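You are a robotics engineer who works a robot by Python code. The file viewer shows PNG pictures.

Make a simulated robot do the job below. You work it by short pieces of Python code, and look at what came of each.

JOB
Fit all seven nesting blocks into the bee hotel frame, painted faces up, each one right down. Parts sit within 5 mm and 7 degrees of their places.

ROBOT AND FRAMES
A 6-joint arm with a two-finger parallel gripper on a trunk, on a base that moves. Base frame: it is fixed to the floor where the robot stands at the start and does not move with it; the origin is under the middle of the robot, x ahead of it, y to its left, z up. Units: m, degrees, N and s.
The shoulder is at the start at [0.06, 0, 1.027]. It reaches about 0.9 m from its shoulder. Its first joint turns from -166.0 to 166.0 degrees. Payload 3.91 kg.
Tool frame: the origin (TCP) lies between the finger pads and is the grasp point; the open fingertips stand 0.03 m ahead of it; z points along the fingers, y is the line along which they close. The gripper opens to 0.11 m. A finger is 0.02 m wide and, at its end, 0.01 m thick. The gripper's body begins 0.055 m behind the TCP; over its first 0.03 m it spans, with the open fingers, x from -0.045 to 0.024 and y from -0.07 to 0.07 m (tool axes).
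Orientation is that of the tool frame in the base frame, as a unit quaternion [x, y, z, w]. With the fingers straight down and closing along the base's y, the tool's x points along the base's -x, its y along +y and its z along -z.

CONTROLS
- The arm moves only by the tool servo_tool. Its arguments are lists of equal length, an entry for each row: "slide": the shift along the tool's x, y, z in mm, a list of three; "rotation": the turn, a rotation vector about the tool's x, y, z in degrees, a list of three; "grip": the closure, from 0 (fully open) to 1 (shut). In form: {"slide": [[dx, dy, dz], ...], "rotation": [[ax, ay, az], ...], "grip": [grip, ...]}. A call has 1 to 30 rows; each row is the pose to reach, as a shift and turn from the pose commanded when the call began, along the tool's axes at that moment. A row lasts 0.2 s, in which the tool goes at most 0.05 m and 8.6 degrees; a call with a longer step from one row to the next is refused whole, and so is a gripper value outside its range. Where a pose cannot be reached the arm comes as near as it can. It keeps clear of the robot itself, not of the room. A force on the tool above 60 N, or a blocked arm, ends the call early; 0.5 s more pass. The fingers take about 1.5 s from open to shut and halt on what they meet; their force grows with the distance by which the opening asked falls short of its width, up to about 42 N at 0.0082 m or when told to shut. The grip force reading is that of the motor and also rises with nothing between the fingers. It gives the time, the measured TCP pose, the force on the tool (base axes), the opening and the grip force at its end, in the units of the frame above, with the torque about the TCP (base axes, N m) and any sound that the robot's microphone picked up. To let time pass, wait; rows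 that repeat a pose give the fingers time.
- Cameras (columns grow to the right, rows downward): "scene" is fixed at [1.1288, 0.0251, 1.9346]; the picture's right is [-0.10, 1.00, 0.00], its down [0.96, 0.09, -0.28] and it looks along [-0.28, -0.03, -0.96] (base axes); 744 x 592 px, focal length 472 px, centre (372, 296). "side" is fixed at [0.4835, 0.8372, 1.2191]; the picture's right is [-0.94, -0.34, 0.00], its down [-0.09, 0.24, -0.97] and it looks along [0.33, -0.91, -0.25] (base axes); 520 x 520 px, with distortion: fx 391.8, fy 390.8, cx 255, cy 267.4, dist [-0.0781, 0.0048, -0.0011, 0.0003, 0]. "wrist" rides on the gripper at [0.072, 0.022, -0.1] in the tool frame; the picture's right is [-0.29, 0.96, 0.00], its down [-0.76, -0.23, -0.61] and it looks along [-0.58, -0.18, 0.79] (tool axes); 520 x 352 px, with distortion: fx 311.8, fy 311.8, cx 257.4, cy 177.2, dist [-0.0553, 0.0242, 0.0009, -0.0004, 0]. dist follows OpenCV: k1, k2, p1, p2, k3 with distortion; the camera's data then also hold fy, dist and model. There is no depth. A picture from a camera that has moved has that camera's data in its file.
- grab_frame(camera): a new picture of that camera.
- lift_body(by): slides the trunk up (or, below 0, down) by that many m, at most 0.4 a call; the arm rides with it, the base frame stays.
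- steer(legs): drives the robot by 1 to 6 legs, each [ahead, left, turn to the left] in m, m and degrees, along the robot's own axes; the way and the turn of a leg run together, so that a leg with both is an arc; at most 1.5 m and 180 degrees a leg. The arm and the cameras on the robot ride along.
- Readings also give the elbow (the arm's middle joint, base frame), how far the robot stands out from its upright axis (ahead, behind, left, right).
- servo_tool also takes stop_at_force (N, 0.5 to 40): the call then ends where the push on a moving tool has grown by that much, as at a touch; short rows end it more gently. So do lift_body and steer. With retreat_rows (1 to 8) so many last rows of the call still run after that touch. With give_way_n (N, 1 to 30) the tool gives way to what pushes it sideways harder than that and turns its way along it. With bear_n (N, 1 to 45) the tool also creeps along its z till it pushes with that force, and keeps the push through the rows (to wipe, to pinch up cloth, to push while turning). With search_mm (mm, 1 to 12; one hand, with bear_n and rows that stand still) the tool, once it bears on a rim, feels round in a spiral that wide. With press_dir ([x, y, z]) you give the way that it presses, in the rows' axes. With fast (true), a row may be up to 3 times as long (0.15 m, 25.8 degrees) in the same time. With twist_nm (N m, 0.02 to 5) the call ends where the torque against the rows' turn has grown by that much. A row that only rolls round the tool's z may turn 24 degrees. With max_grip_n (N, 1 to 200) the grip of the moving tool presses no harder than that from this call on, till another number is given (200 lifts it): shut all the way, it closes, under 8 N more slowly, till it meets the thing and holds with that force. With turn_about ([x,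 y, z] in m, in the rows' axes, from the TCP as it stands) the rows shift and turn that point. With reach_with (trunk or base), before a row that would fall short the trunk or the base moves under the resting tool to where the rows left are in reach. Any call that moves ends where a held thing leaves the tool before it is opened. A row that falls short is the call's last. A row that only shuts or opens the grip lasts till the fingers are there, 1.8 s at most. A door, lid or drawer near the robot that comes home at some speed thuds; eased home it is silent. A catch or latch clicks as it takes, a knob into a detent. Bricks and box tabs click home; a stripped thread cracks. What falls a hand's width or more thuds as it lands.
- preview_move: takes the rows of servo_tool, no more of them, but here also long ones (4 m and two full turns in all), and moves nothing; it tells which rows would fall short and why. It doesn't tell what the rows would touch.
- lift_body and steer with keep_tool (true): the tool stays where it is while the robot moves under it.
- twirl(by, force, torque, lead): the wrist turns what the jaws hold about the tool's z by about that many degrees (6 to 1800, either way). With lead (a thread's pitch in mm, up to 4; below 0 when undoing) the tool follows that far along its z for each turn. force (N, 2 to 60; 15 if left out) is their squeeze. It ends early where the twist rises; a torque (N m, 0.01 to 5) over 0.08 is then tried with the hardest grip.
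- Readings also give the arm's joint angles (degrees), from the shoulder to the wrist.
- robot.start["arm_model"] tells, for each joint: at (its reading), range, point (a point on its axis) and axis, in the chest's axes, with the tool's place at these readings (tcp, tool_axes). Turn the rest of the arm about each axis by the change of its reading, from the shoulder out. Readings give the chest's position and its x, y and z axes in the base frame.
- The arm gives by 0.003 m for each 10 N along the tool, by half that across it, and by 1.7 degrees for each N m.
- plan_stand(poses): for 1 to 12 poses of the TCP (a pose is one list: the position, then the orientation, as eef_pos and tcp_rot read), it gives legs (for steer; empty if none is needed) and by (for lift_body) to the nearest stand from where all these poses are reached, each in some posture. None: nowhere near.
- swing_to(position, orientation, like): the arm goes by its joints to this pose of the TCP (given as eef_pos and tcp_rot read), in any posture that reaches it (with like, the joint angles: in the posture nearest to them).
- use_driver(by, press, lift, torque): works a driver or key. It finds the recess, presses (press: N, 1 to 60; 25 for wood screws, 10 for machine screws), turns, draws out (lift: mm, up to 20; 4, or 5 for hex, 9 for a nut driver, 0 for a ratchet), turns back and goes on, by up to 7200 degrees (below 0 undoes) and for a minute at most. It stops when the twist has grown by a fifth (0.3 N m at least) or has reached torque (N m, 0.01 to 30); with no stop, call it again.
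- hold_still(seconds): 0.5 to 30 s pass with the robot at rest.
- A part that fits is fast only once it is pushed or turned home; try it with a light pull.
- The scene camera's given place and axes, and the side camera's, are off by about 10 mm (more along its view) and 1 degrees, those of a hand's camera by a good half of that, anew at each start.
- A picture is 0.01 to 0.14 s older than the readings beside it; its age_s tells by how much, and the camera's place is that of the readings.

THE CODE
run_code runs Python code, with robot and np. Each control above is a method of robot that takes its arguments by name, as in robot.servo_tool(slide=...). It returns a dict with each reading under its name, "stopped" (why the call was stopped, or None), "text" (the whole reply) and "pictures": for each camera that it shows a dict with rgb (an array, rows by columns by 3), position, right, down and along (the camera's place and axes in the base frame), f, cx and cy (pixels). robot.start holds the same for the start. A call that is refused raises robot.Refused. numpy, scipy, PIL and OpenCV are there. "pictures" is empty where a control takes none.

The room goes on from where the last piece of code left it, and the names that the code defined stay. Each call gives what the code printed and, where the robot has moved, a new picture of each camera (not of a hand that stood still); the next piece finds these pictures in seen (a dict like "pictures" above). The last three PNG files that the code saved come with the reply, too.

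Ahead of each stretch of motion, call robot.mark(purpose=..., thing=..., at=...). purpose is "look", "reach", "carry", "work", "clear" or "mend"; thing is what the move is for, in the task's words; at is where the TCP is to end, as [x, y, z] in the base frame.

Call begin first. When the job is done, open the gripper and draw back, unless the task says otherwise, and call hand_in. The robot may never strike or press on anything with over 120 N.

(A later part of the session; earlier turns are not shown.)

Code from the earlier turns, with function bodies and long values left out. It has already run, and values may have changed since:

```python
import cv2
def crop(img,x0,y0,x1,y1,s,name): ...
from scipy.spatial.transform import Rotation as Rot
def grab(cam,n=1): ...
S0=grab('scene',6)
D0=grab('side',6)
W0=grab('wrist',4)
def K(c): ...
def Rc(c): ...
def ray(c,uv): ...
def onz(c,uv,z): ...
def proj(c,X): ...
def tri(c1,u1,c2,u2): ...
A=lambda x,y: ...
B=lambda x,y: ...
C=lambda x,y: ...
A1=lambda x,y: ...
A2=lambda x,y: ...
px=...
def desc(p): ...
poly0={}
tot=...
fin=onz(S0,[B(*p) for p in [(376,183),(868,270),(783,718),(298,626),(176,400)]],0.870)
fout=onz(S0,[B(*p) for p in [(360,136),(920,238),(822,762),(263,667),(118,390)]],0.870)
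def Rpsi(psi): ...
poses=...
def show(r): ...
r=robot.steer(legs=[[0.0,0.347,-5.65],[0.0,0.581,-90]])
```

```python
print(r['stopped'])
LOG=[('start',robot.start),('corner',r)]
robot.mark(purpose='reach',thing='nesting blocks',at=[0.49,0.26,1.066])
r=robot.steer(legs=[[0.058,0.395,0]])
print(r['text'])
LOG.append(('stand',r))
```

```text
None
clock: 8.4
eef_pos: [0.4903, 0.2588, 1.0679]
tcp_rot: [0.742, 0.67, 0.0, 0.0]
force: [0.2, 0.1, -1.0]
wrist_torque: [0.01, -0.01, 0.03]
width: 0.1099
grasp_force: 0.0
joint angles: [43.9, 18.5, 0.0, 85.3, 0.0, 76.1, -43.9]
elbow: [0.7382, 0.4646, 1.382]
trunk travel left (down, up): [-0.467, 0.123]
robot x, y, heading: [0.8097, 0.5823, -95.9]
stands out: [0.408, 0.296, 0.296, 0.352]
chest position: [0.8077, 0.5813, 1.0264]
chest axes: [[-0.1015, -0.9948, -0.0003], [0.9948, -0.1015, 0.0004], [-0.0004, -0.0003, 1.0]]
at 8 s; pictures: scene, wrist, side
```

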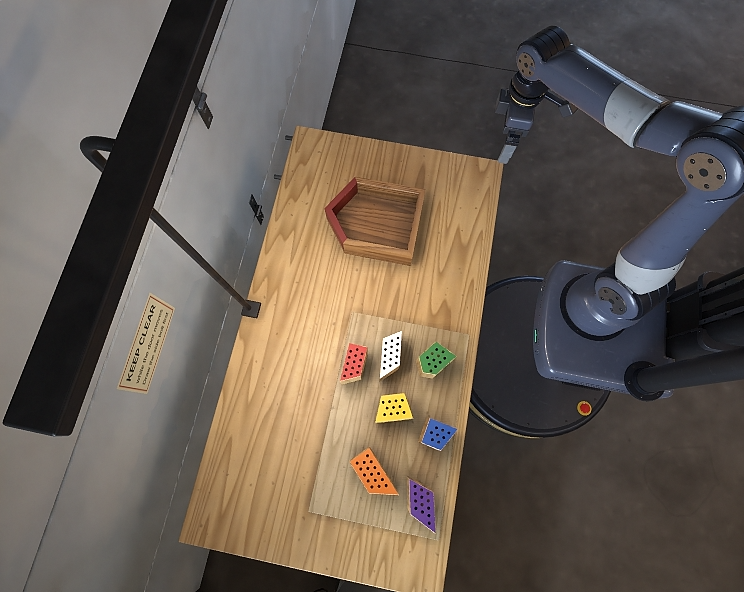

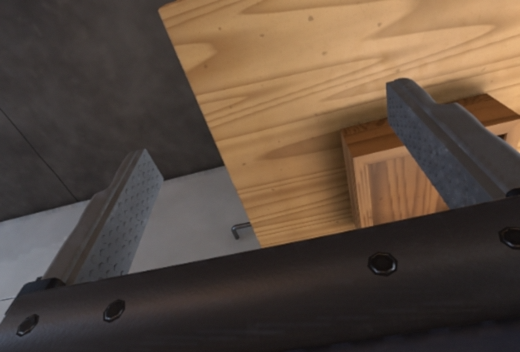

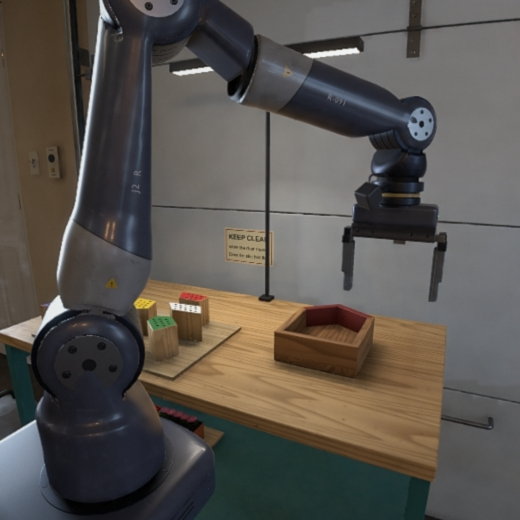

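```python
rr=robot.plan_stand(poses=[[float(a) for a in p] for p in poses]); print(rr['text'])
W1=grab('wrist',8); S1=grab('scene',3); D1=grab('side',3)
print(r['pictures'].keys(), LOG[1][1]['pictures'].keys())
for rd,c in [(robot.start,W0),(r,W1),(r,seen['wrist'])]:
    R=Rot.from_quat(rd['tcp_rot']).as_matrix()
    print(rd['eef_pos'],rd['tcp_rot'],c['position'],R.T@(c['position']-np.array(rd['eef_pos']))); print((R.T@Rc(c)).T)
g=robot.grab_frame(camera='wrist'); print(g.keys(), g['text'])
print(proj(W0,np.array(robot.start['eef_pos'])+np.array([[x,y,-0.03] for x in(-.01,.01) for y in (-.055,.055)])))
crop(W1['rgb'],0,0,520,352,3,'c.png')
import os; print(os.listdir('.'))
```

```text
legs: []
by: 0.1
dict_keys([]) dict_keys([])
[0.3534, -0.2819, 1.0663] [0.0, 1.0, 0.0, 0.0] [ 0.2815 -0.2586  1.1668] [ 0.0719  0.0233 -0.1005]
[[-0.2887  0.9574  0.0003]
 [-0.7606 -0.2291 -0.6074]
 [-0.5815 -0.1756  0.7944]]
[0.4903, 0.2588, 1.0679] [0.742, 0.67, 0.0, 0.0] [0.5217 0.329  1.167 ] [ 0.073   0.0241 -0.0991]
[[-0.2901  0.957  -0.001 ]
 [-0.7593 -0.2308 -0.6084]
 [-0.5824 -0.1757  0.7937]]
[0.4903, 0.2588, 1.0679] [0.742, 0.67, 0.0, 0.0] [0.5217 0.329  1.167 ] [ 0.073   0.0241 -0.0991]
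[[-0.2901  0.957  -0.001 ]
 [-0.7593 -0.2308 -0.6084]
 [-0.5824 -0.1757  0.7937]]
dict_keys(['stopped', 'text', 'taken', 'pictures']) taken
[[142.2862 148.5131]
 [368.2868  86.6094]
 [160.9749 179.0539]
 [371.9481 125.8674]]
['now.json', '.link', '.new', 'a.png', '.mark', 'c.png', '.shown', 'printed.txt', 'pics', 'b.png']
at 8 s; pictures: scene, wrist, side, c.png
```

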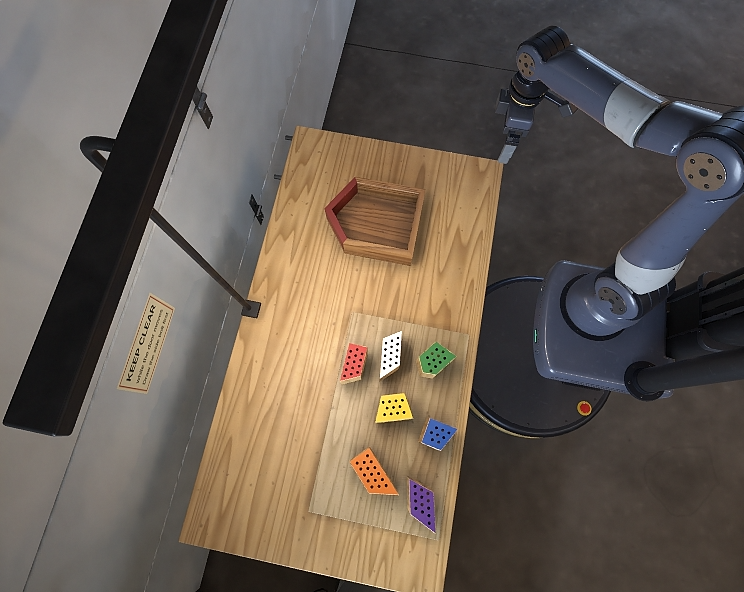

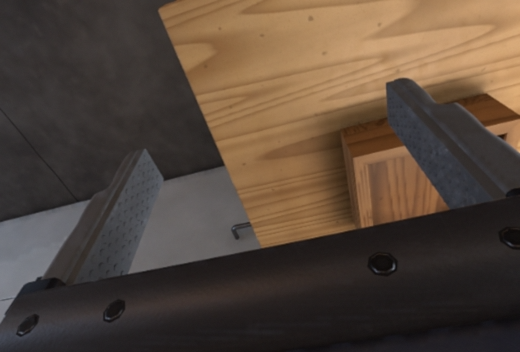

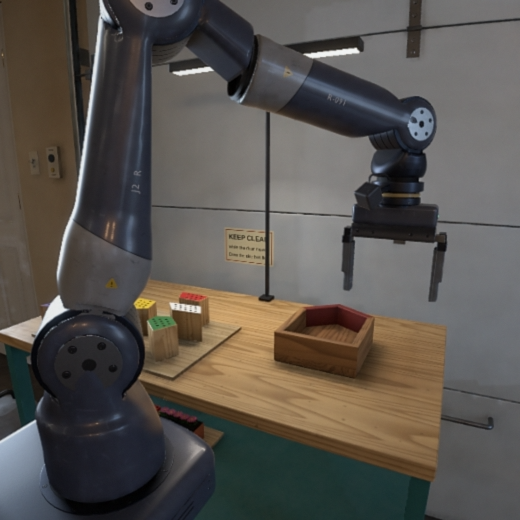

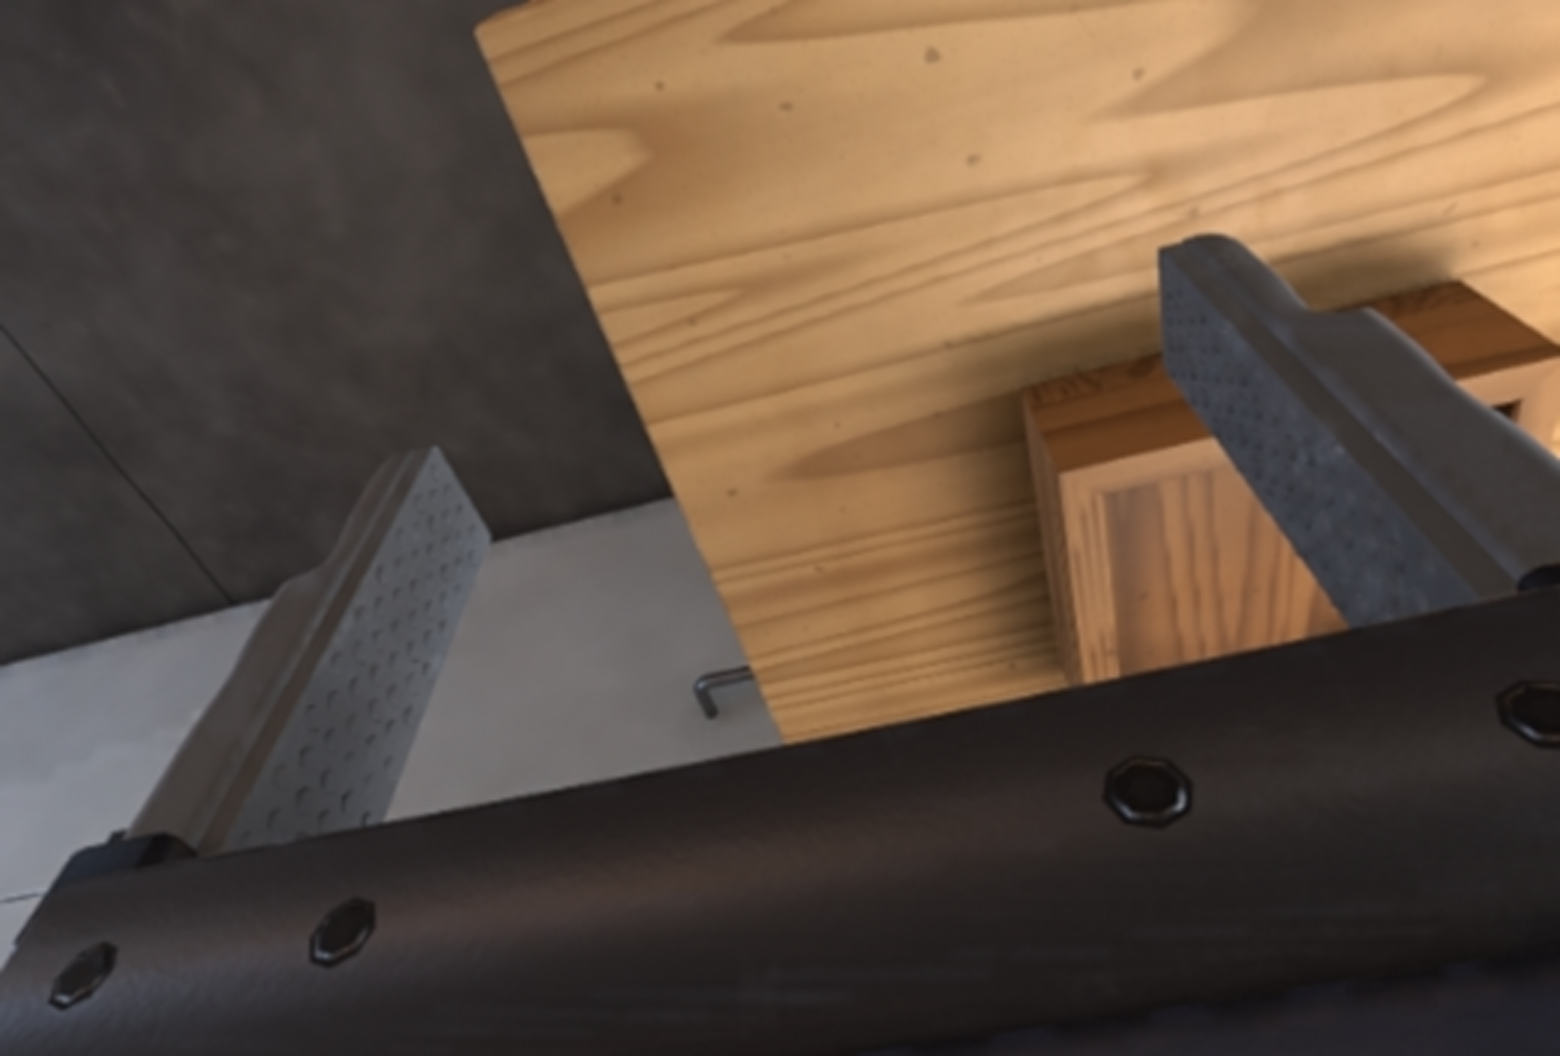

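```python
from scipy.interpolate import make_interp_spline
def psi_of(R): 
    m=R.as_matrix(); return np.degrees(np.arctan2(-m[1,0],-m[0,0]))
G=lambda w: float(np.clip(1-w/0.11,0,1))
VIEWS=[]
def snap(name,n=8):
    c=grab('wrist',n); c['name']=name; c['rd']=last; c['cmd']=(cmd['p'].copy(),cmd['psi']); VIEWS.append(c); return c
def rows(P,PS,GR):
    R0=Rpsi(cmd['psi'])
    return dict(slide=[[float(a) for a in R0.inv().apply(np.array(p)-cmd['p'])*1000] for p in P],
        rotation=[[0.,0.,float(-(s-cmd['psi']))] for s in PS],grip=[float(g) for g in GR])
def run(P,PS=None,GR=None,tag='',**kw):
    global last
    P=[np.array(p,float) for p in P]
    if PS is None: PS=[cmd['psi']]*len(P)
    if GR is None: GR=[cmd['g']]*len(P)
    r=robot.servo_tool(**rows(P,PS,GR),**kw); last=r
    cmd['g']=GR[-1]
    if r['stopped']:
        cmd['p']=np.array(r['eef_pos']); cmd['psi']=PS[-1] if np.ptp(list(PS)+[cmd['psi']])<1e-6 else psi_of(Rot.from_quat(r['tcp_rot']))
    else: cmd['p']=P[-1].copy(); cmd['psi']=PS[-1]
    LOG.append((tag,r,cmd['p'].copy(),cmd['psi']))
    std={'stopped','text','clock','eef_pos','tcp_rot','force','wrist_torque','width','grasp_force','joint angles','elbow','trunk travel left (down, up)','robot x, y, heading','stands out','chest position','chest axes','pictures'}
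    print(tag,'t',r['clock'],'stop',r['stopped'],'pos',r['eef_pos'],'err mm',np.round((np.array(r['eef_pos'])-P[-1])*1000,1),'rot err',np.round((Rot.from_quat(r['tcp_rot'])*Rpsi(PS[-1]).inv()).as_rotvec(degrees=True),2),'F',r['force'],'T',r['wrist_torque'],'w',r['width'],r['grasp_force'],'q',r['joint angles'],'chest',r['chest position'],{k:v for k,v in r.items() if k not in std})
    return r
def bez(ctrl,n=200):
    from scipy.special import comb
    c=np.array(ctrl,float); m=len(c)-1; t=np.linspace(0,1,n)[:,None]
    return sum(comb(m,i)*t**i*(1-t)**(m-i)*c[i] for i in range(m+1))
def ease(n,a=0.25):
    t=np.linspace(0,1,401); v=np.minimum(1,np.minimum(t,1-t)/a); s=np.cumsum(v); s=(s-s[0])/(s[-1]-s[0])
    return np.interp(np.arange(1,n+1)/n,t,s)
def timed(curve,vmax=0.045,wmax=8.2,nmin=2):
    # curve: N x 4 (x,y,z,psi)
    d=np.diff(curve,axis=0); c=np.maximum(np.linalg.norm(d[:,:3],axis=1)/vmax,np.abs(d[:,3])/wmax)+1e-9
    s=np.r_[0,np.cumsum(c)]
    n=max(nmin,int(np.ceil(s[-1]+2.0))); a=min(.5,2.0/n)
    u=ease(n,a)*s[-1]
    return np.array([np.interp(u,s,curve[:,i]) for i in range(4)]).T
def go(p,psi=None,w=None,via=(),tag='',vmax=0.045,dry=False,**kw):
    psi=cmd['psi'] if psi is None else psi
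    c=bez([cmd['p'],*via,p]); c=np.c_[c,np.linspace(cmd['psi'],psi,len(c))]
    T=timed(c,vmax); g=cmd['g'] if w is None else G(w)
    GR=[g]*len(T)
    if dry: print(len(T),robot.preview_move(**rows(T[:,:3],T[:,3],GR))['text']); return
    return run(T[:,:3],list(T[:,3]),GR,tag=tag,**kw)
last=r; cmd={'p':np.array([0.4915,0.2591,1.0672]),'psi':-95.83,'g':0.}
W1['name']='stand'; W1['rd']=r; W1['cmd']=(cmd['p'].copy(),cmd['psi']); VIEWS.append(W1)
robot.mark(purpose='reach',thing='orange nesting block',at=[1.21,0.03,0.895])
r=robot.lift_body(by=0.1); last=r; show(r)
cmd['p'][2]+=0.1
go([0.645,0.07,1.05],tag='over frame')
c=snap('frame'); crop(c['rgb'],0,0,520,352,3,'c.png')
```

```text
{'stopped': None, 'clock': 10.2, 'eef_pos': [0.4907, 0.2589, 1.1657], 'tcp_rot': [0.742, 0.67, 0.0, 0.0], 'force': [1.6, -0.5, 0.0], 'wrist_torque': [-0.02, -0.02, 0.05], 'width': 0.1099, 'grasp_force': 0.0, 'joint angles': [44.0, 18.6, 0.0, 85.4, 0.0, 76.0, -44.0], 'robot x, y, heading': [0.8096, 0.5823, -95.9], 'chest position': [0.8079, 0.5814, 1.1272]}
over frame t 13.0 stop None pos [0.6457, 0.0708, 1.0503] err mm [0.7 0.8 0.3] rot err [ 0.    0.   -0.01] F [-1.0, -0.2, 0.2] T [0.0, 0.0, 0.02] w 0.1099 0.2 q [13.4, 36.6, 0.0, 80.9, 0.0, 62.5, -13.4] chest [0.8075, 0.5808, 1.1272] {"joints allow a turn about the tool's z of": [180.0, -160.0]}
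at 13 s; pictures: scene, wrist, side, c.png
```

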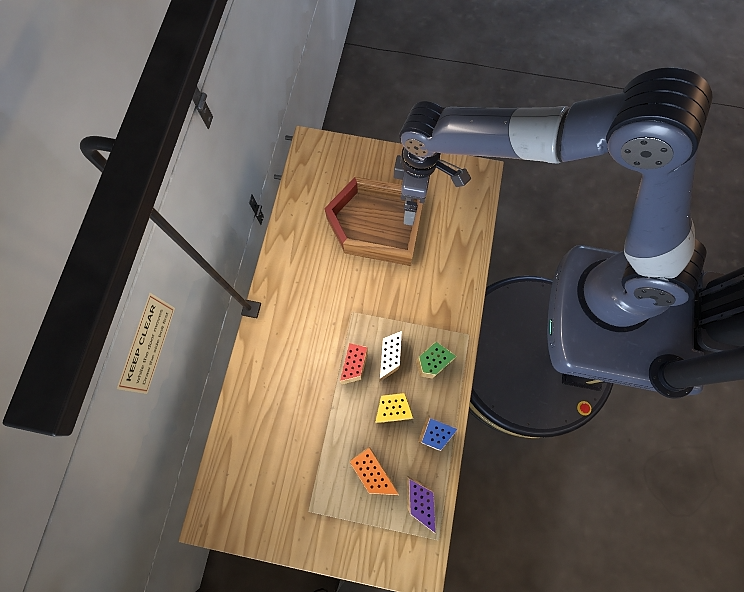

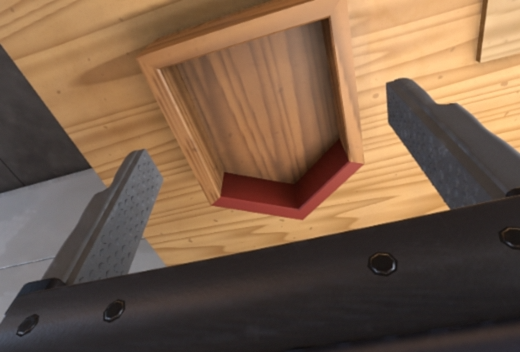

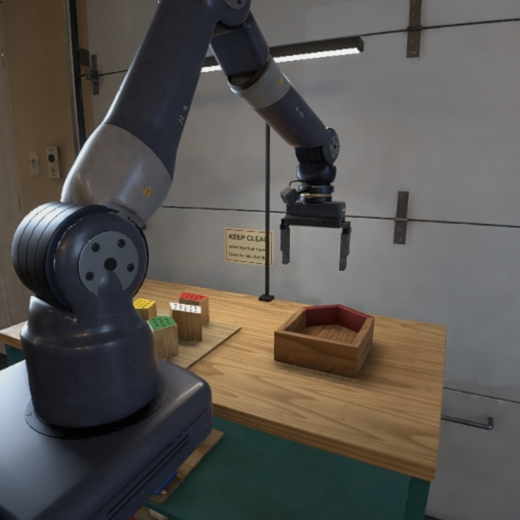

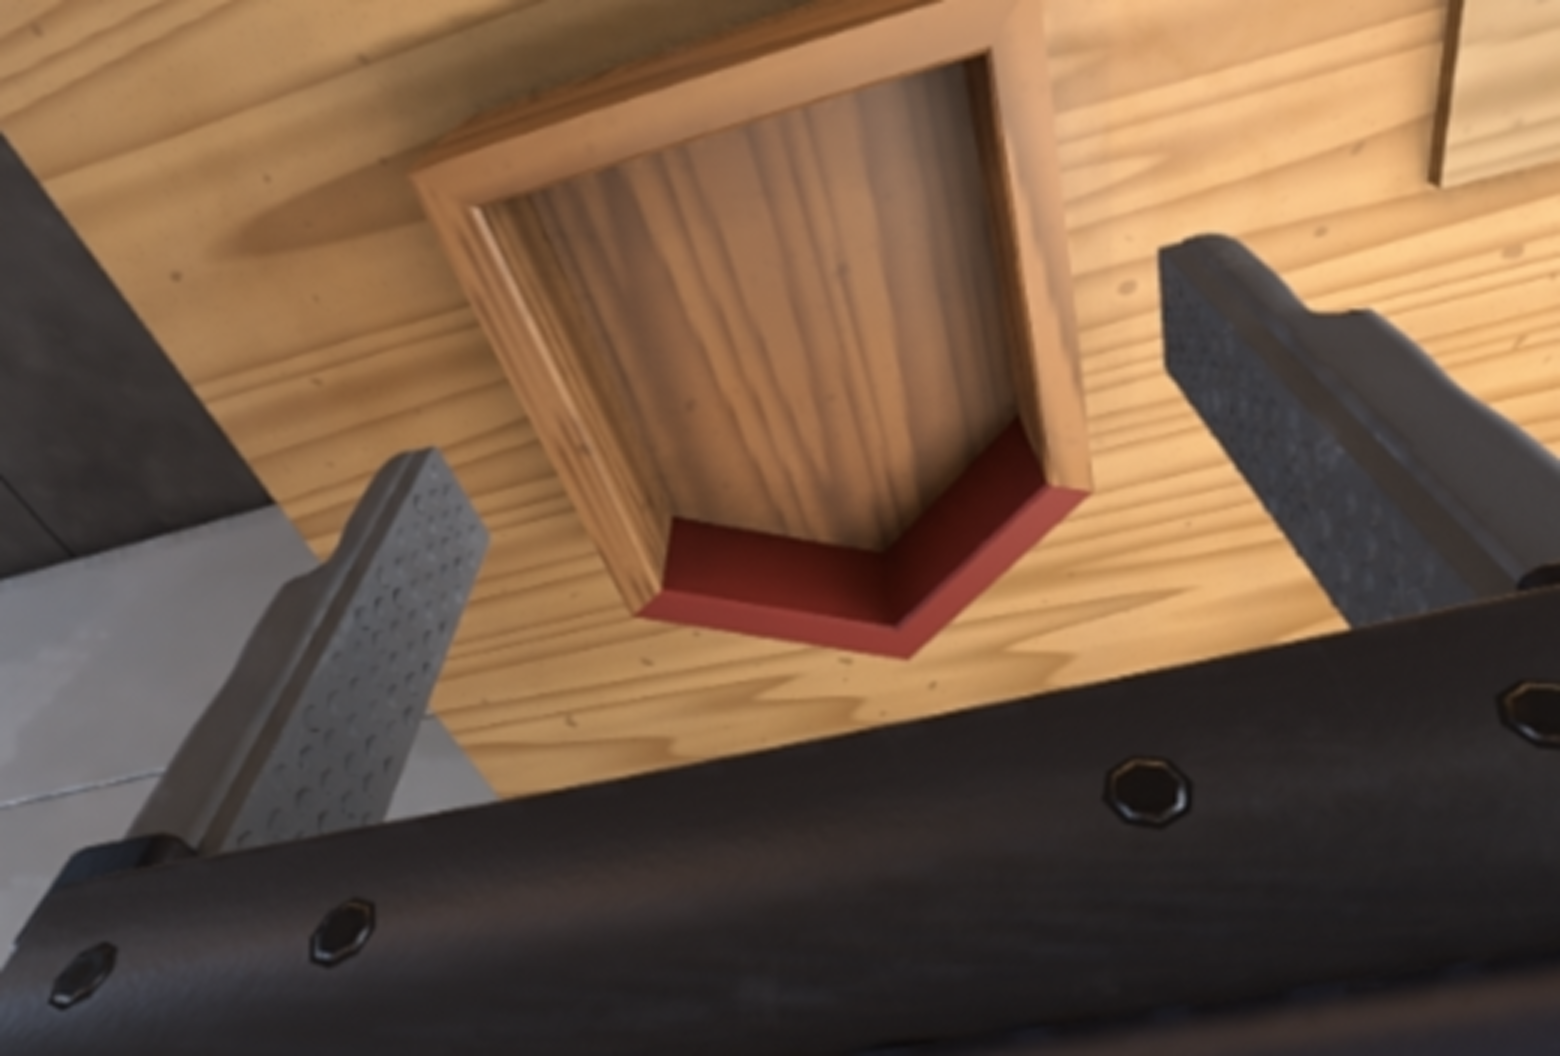

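```python
go([0.935,0.085,1.02],psi=-15,tag='over blocks')
c=snap('blocks'); crop(c['rgb'],0,0,520,352,3,'a.png')
go([1.20,0.024,0.965],psi=38.6,w=0.078,tag='over orange')
c=snap('pre_orange'); crop(c['rgb'],0,0,520,352,3,'b.png')
```

```text
over blocks t 16.0 stop None pos [0.9363, 0.0858, 1.0195] err mm [ 1.3  0.8 -0.5] rot err [ 0.03  0.23 -0.06] F [0.3, -0.3, 0.3] T [0.02, -0.01, 0.01] w 0.1099 0.0 q [-23.0, 36.8, 0.0, 87.1, -0.2, 56.4, -57.6] chest [0.8092, 0.5817, 1.1273] {"joints allow a turn about the tool's z of": [230.0, -110.0]}
over orange t 18.4 stop None pos [1.2001, 0.0258, 0.9645] err mm [ 0.1  1.8 -0.5] rot err [0.   0.   0.04] F [0.5, -0.2, -0.7] T [-0.04, 0.01, 0.02] w 0.0779 0.1 q [-44.5, 66.9, 0.0, 40.1, 0.0, 72.9, -89.9] chest [0.8106, 0.5802, 1.1283] {"joints allow a turn about the tool's z of": [260.0, -80.0]}
at 18 s; pictures: scene, wrist, side, a.png, b.png
```

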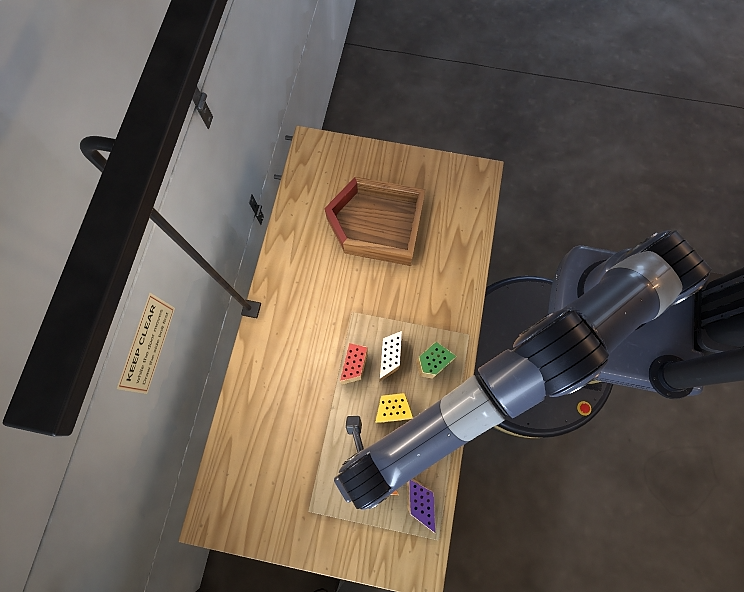

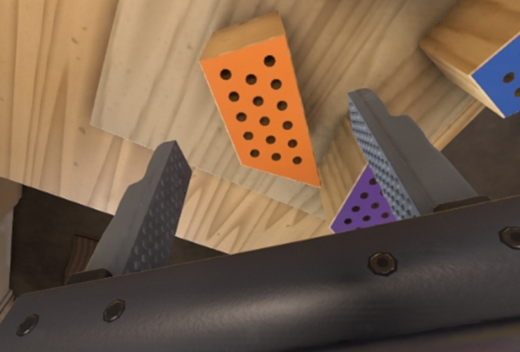

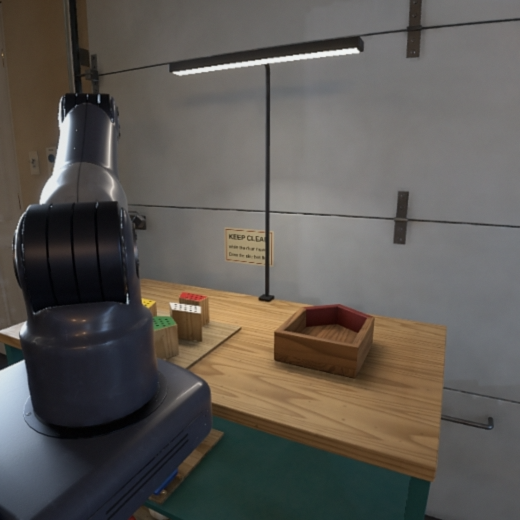

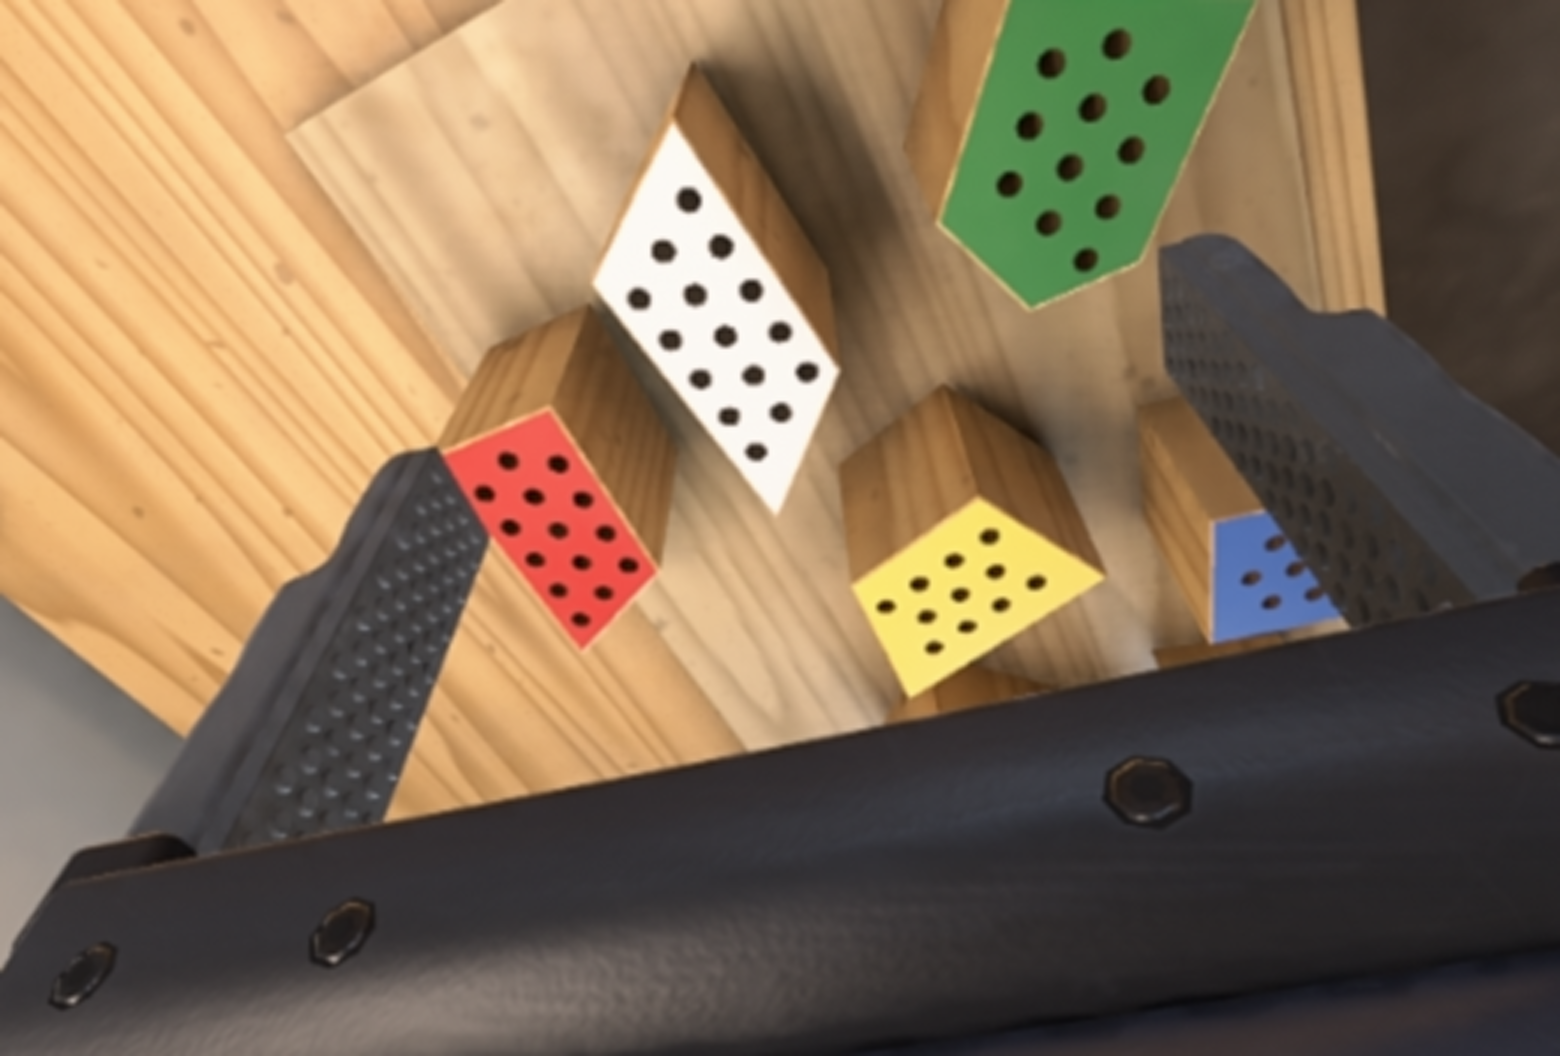

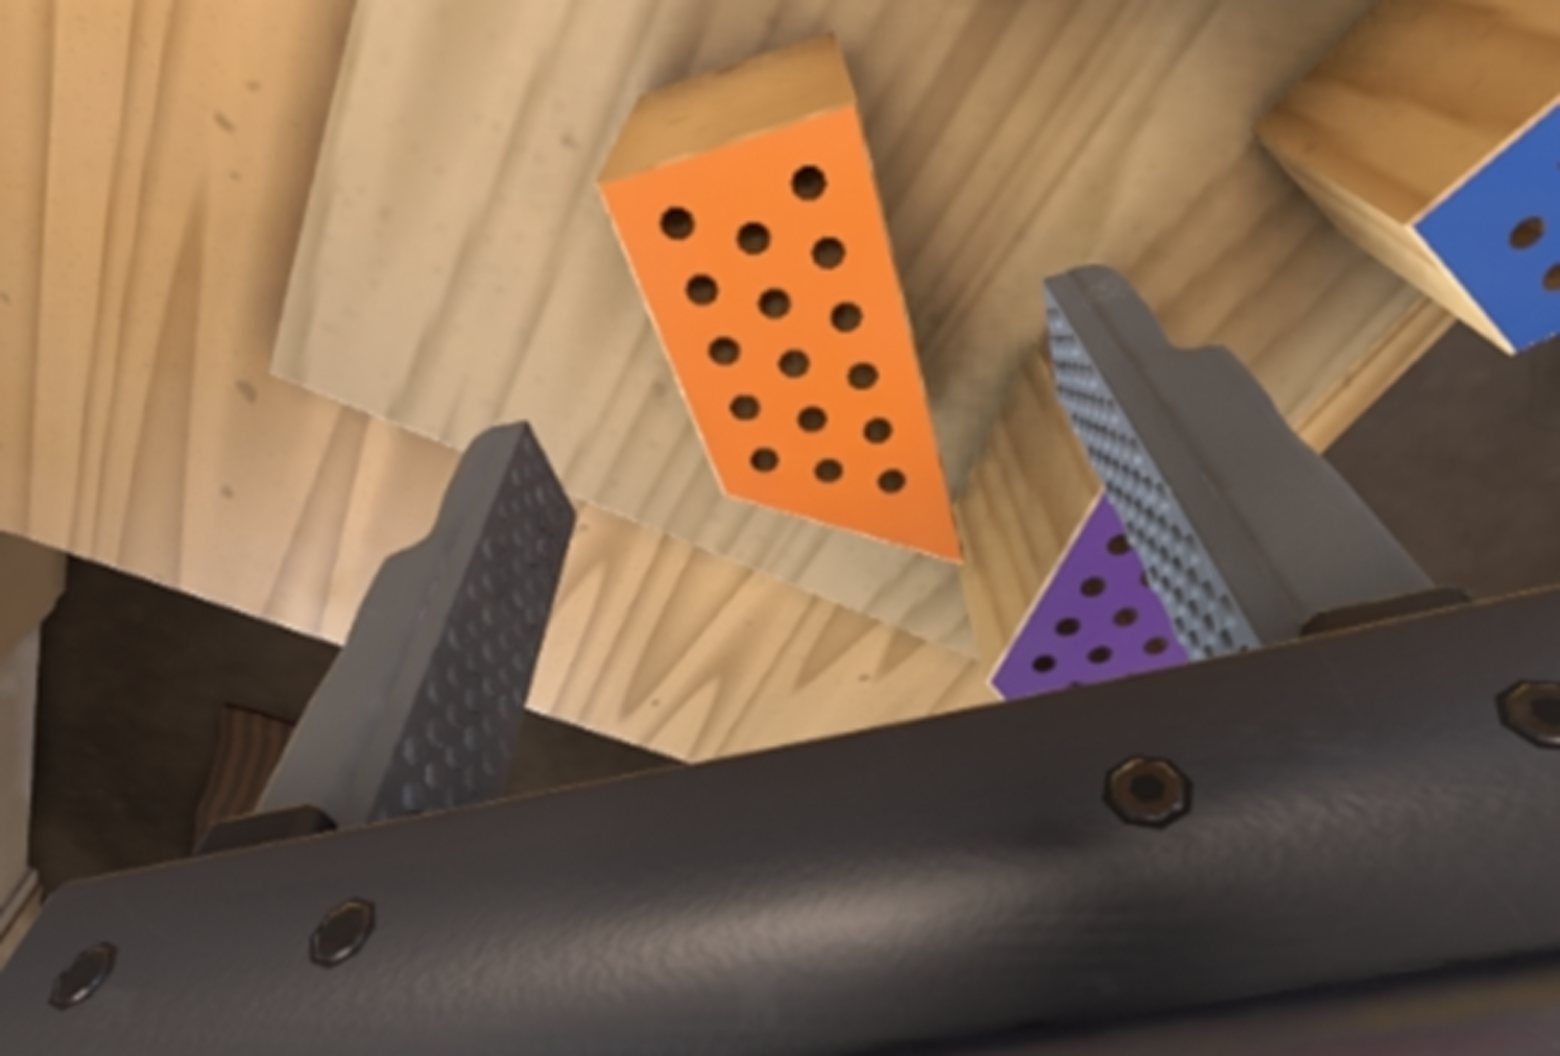

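```python
from scipy import ndimage as ndi
NAMES=['orange','purple','red','white','blue','yellow','green']
VD={'orange':38.6,'purple':-173.5,'red':-7,'white':0.8,'blue':74.2,'yellow':102.2,'green':-43.7}
CH={'orange':[1,0,0],'purple':[0,-.5,1],'red':[1,0,0],'white':[0,0,1],'blue':[-.3,0,1],'yellow':[.5,.5,0],'green':[-.6,1,0]}
def R2(a): a=np.radians(a); return np.array([[np.cos(a),-np.sin(a)],[np.sin(a),np.cos(a)]])
def samp(g,uv): return ndi.map_coordinates(g,[uv[...,1],uv[...,0]],order=3,mode='nearest')
def hole_center(c,k,X,R=np.eye(3),rad=0.0062):
    # refine a hole near 3D point X lying in plane with axes R; returns pixel, quality
    g=c['avg']@np.array(CH[k],float); H,W=g.shape
    t=np.arange(-rad,rad+1e-9,0.00025); gx,gy=np.meshgrid(t,t); rr_=np.hypot(gx,gy); X=np.array(X,float)
    for it in range(5):
        uv=proj(c,X+gx.reshape(-1,1)*R[:,0]+gy.reshape(-1,1)*R[:,1])
        if uv[:,0].min()<0 or uv[:,1].min()<0 or uv[:,0].max()>W-1 or uv[:,1].max()>H-1: return None
        v=cv2.remap(g.astype(np.float32),uv[:,0].reshape(gx.shape).astype(np.float32),uv[:,1].reshape(gx.shape).astype(np.float32),cv2.INTER_CUBIC)
        ring=(rr_>0.0047)&(rr_<rad); hi=np.median(v[ring]); lo=np.percentile(v[rr_<rad],10)
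        if hi-lo<20: return None
        a=np.clip(((hi-v)/(hi-lo)-0.2)/0.4,0,1)*(rr_<0.0055)
        d=np.array([(a*gx).sum(),(a*gy).sum()])/a.sum(); X=X+d[0]*R[:,0]+d[1]*R[:,1]
    return proj(c,X)[0],np.std(v[ring])/(hi-lo),np.sqrt(a.sum()/np.pi)*.25,X
HO={};BP={};OBS=[]
for k in NAMES:
    g=cv2.resize(S0['avg']@np.array(CH[k],float),None,fx=4,fy=4,interpolation=cv2.INTER_CUBIC)
    m=np.zeros(g.shape,np.uint8); cv2.fillPoly(m,[np.round((np.array(px[k])+.5)*4-.5).astype(np.int32)],1); m=cv2.erode(m,np.ones((11,11),np.uint8))>0
    hi=np.median(g[m]); lab,n=ndi.label(m&(g<0.55*hi))
    cs=[(np.array(ndi.center_of_mass(lab==i))[::-1]+.5)/4-.5 for i in range(1,n+1) if (lab==i).sum()>35]
    X=onz(S0,cs,0.883)
    p=poly0[k][:,:2]; M=cv2.moments((p*1000).astype(np.float32)); cen=np.array([M['m10'],M['m01']])/M['m00']/1000
    o=X[np.argmin(np.linalg.norm(X[:,:2]-cen,axis=1)),:2]
    L=(X[:,:2]-o)@R2(VD[k]); idx=np.c_[np.round(L[:,0]/0.007),np.round(L[:,1]/0.01212)]
    HO[k]=idx; BP[k]=np.r_[o,VD[k]]
    print(k,len(cs),'centroid off',(cen-o)@R2(VD[k])*1000); print(np.round(L*1000,1).T)
    for i,u in enumerate(cs): OBS.append(('scene',k,i,u))
```

```text
orange 16 centroid off [0.7581 1.9364]
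[[-35.5 -21.2 -28.1 -35.   -7.4 -13.9 -21.    6.8   0.   -6.9  20.9  14.1   7.   34.8  28.2  21. ]
 [ 12.8  12.9  -0.3 -13.4  13.   -0.2 -13.4  13.1   0.  -13.1  13.4   0.1 -13.   13.6   0.3 -12.8]]
purple 13 centroid off [-0.5641 -0.8037]
[[ 35.1  28.2  21.1  21.1  14.1   7.1   6.9   0.   -7.   -7.1 -14.  -20.9 -35.2]
 [ 13.   -0.2 -13.   13.   -0.1 -13.2  13.    0.  -13.2  12.9  -0.3 -13.1 -13.1]]
red 14 centroid off [-0.4367 -0.075 ]
[[-28.3 -21.5 -21.  -14.1  -7.3  -7.1   0.    7.    6.8  14.1  20.9  20.9  27.9  35.1]
 [  0.4 -12.9  13.2   0.1 -13.   13.6   0.  -13.2  13.2   0.1 -13.2  13.   -0.1 -13.3]]
white 15 centroid off [1.0524 0.0558]
[[-35.4 -27.8 -21.5 -21.2 -14.   -6.9  -7.2   0.    7.3   7.2  14.1  21.2  21.3  28.4  35.2]
 [ 13.   -0.  -13.2  13.    0.1 -13.2  13.1   0.  -13.   13.2   0.1 -12.5  12.9   0.2 -13. ]]
blue 8 centroid off [0.0604 0.7279]
[[ -6.7   7.1 -13.7  21.3   0.   14.2  -6.9   7.2]
 [ 12.9  13.2  -0.2  12.8   0.   -0.4 -13.3 -13.1]]
yellow 11 centroid off [-0.0541 -2.6528]
[[ 21.2   7.2  -6.9 -21.1  14.1   0.  -13.9  21.3   7.2  -6.9 -21. ]
 [ 12.9  13.   13.   13.2   0.1   0.    0.1 -13.1 -13.1 -13.  -12.9]]
green 11 centroid off [-4.8522  1.2092]
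[[-20.8 -27.8  -6.8 -13.9   7.2 -21.2   0.   -7.1  14.1   7.1  21.5]
 [-13.3   0.1 -13.    0.3 -13.2  12.8   0.   12.7  -0.3  13.1  13.6]]
at 18 s; pictures: none, as the robot has not moved
```

```python
for c in VIEWS:
    rd=c['rd']; R=Rot.from_quat(rd['tcp_rot']).as_matrix(); Rn=Rpsi(c['cmd'][1]).as_matrix()
    print(c['name'],R.T@(c['position']-np.array(rd['eef_pos'])),Rn.T@(c['position']-c['cmd'][0]),Rot.from_matrix(R.T@Rc(c)).as_rotvec(degrees=True),Rot.from_matrix(Rn.T@Rc(c)).as_rotvec(degrees=True))
V={c['name']:c for c in VIEWS}
crop(V['frame']['rgb'],125,0,375,230,6,'a.png')
crop(V['stand']['rgb'],325,70,520,240,7,'b.png')
crop(V['pre_orange']['rgb'],150,0,380,200,7,'c.png')
```

```text
stand [ 0.073   0.0241 -0.0991] [ 0.0726  0.0229 -0.0998] [-25.8504 -34.7425 102.5565] [-25.8485 -34.7451 102.5642]
frame [ 0.0726  0.0217 -0.0991] [ 0.0735  0.0224 -0.0994] [-25.7028 -34.5986 102.606 ] [-25.7009 -34.6012 102.6137]
blocks [ 0.0702  0.0234 -0.1   ] [ 0.0687  0.0247 -0.0998] [-25.7917 -34.5431 102.7494] [-25.5481 -34.4306 102.8247]
pre_orange [ 0.0698  0.0213 -0.0993] [ 0.0686  0.0225 -0.0988] [-25.8606 -34.7263 102.6252] [-25.871  -34.7118 102.5825]
at 18 s; pictures: a.png, b.png, c.png
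```

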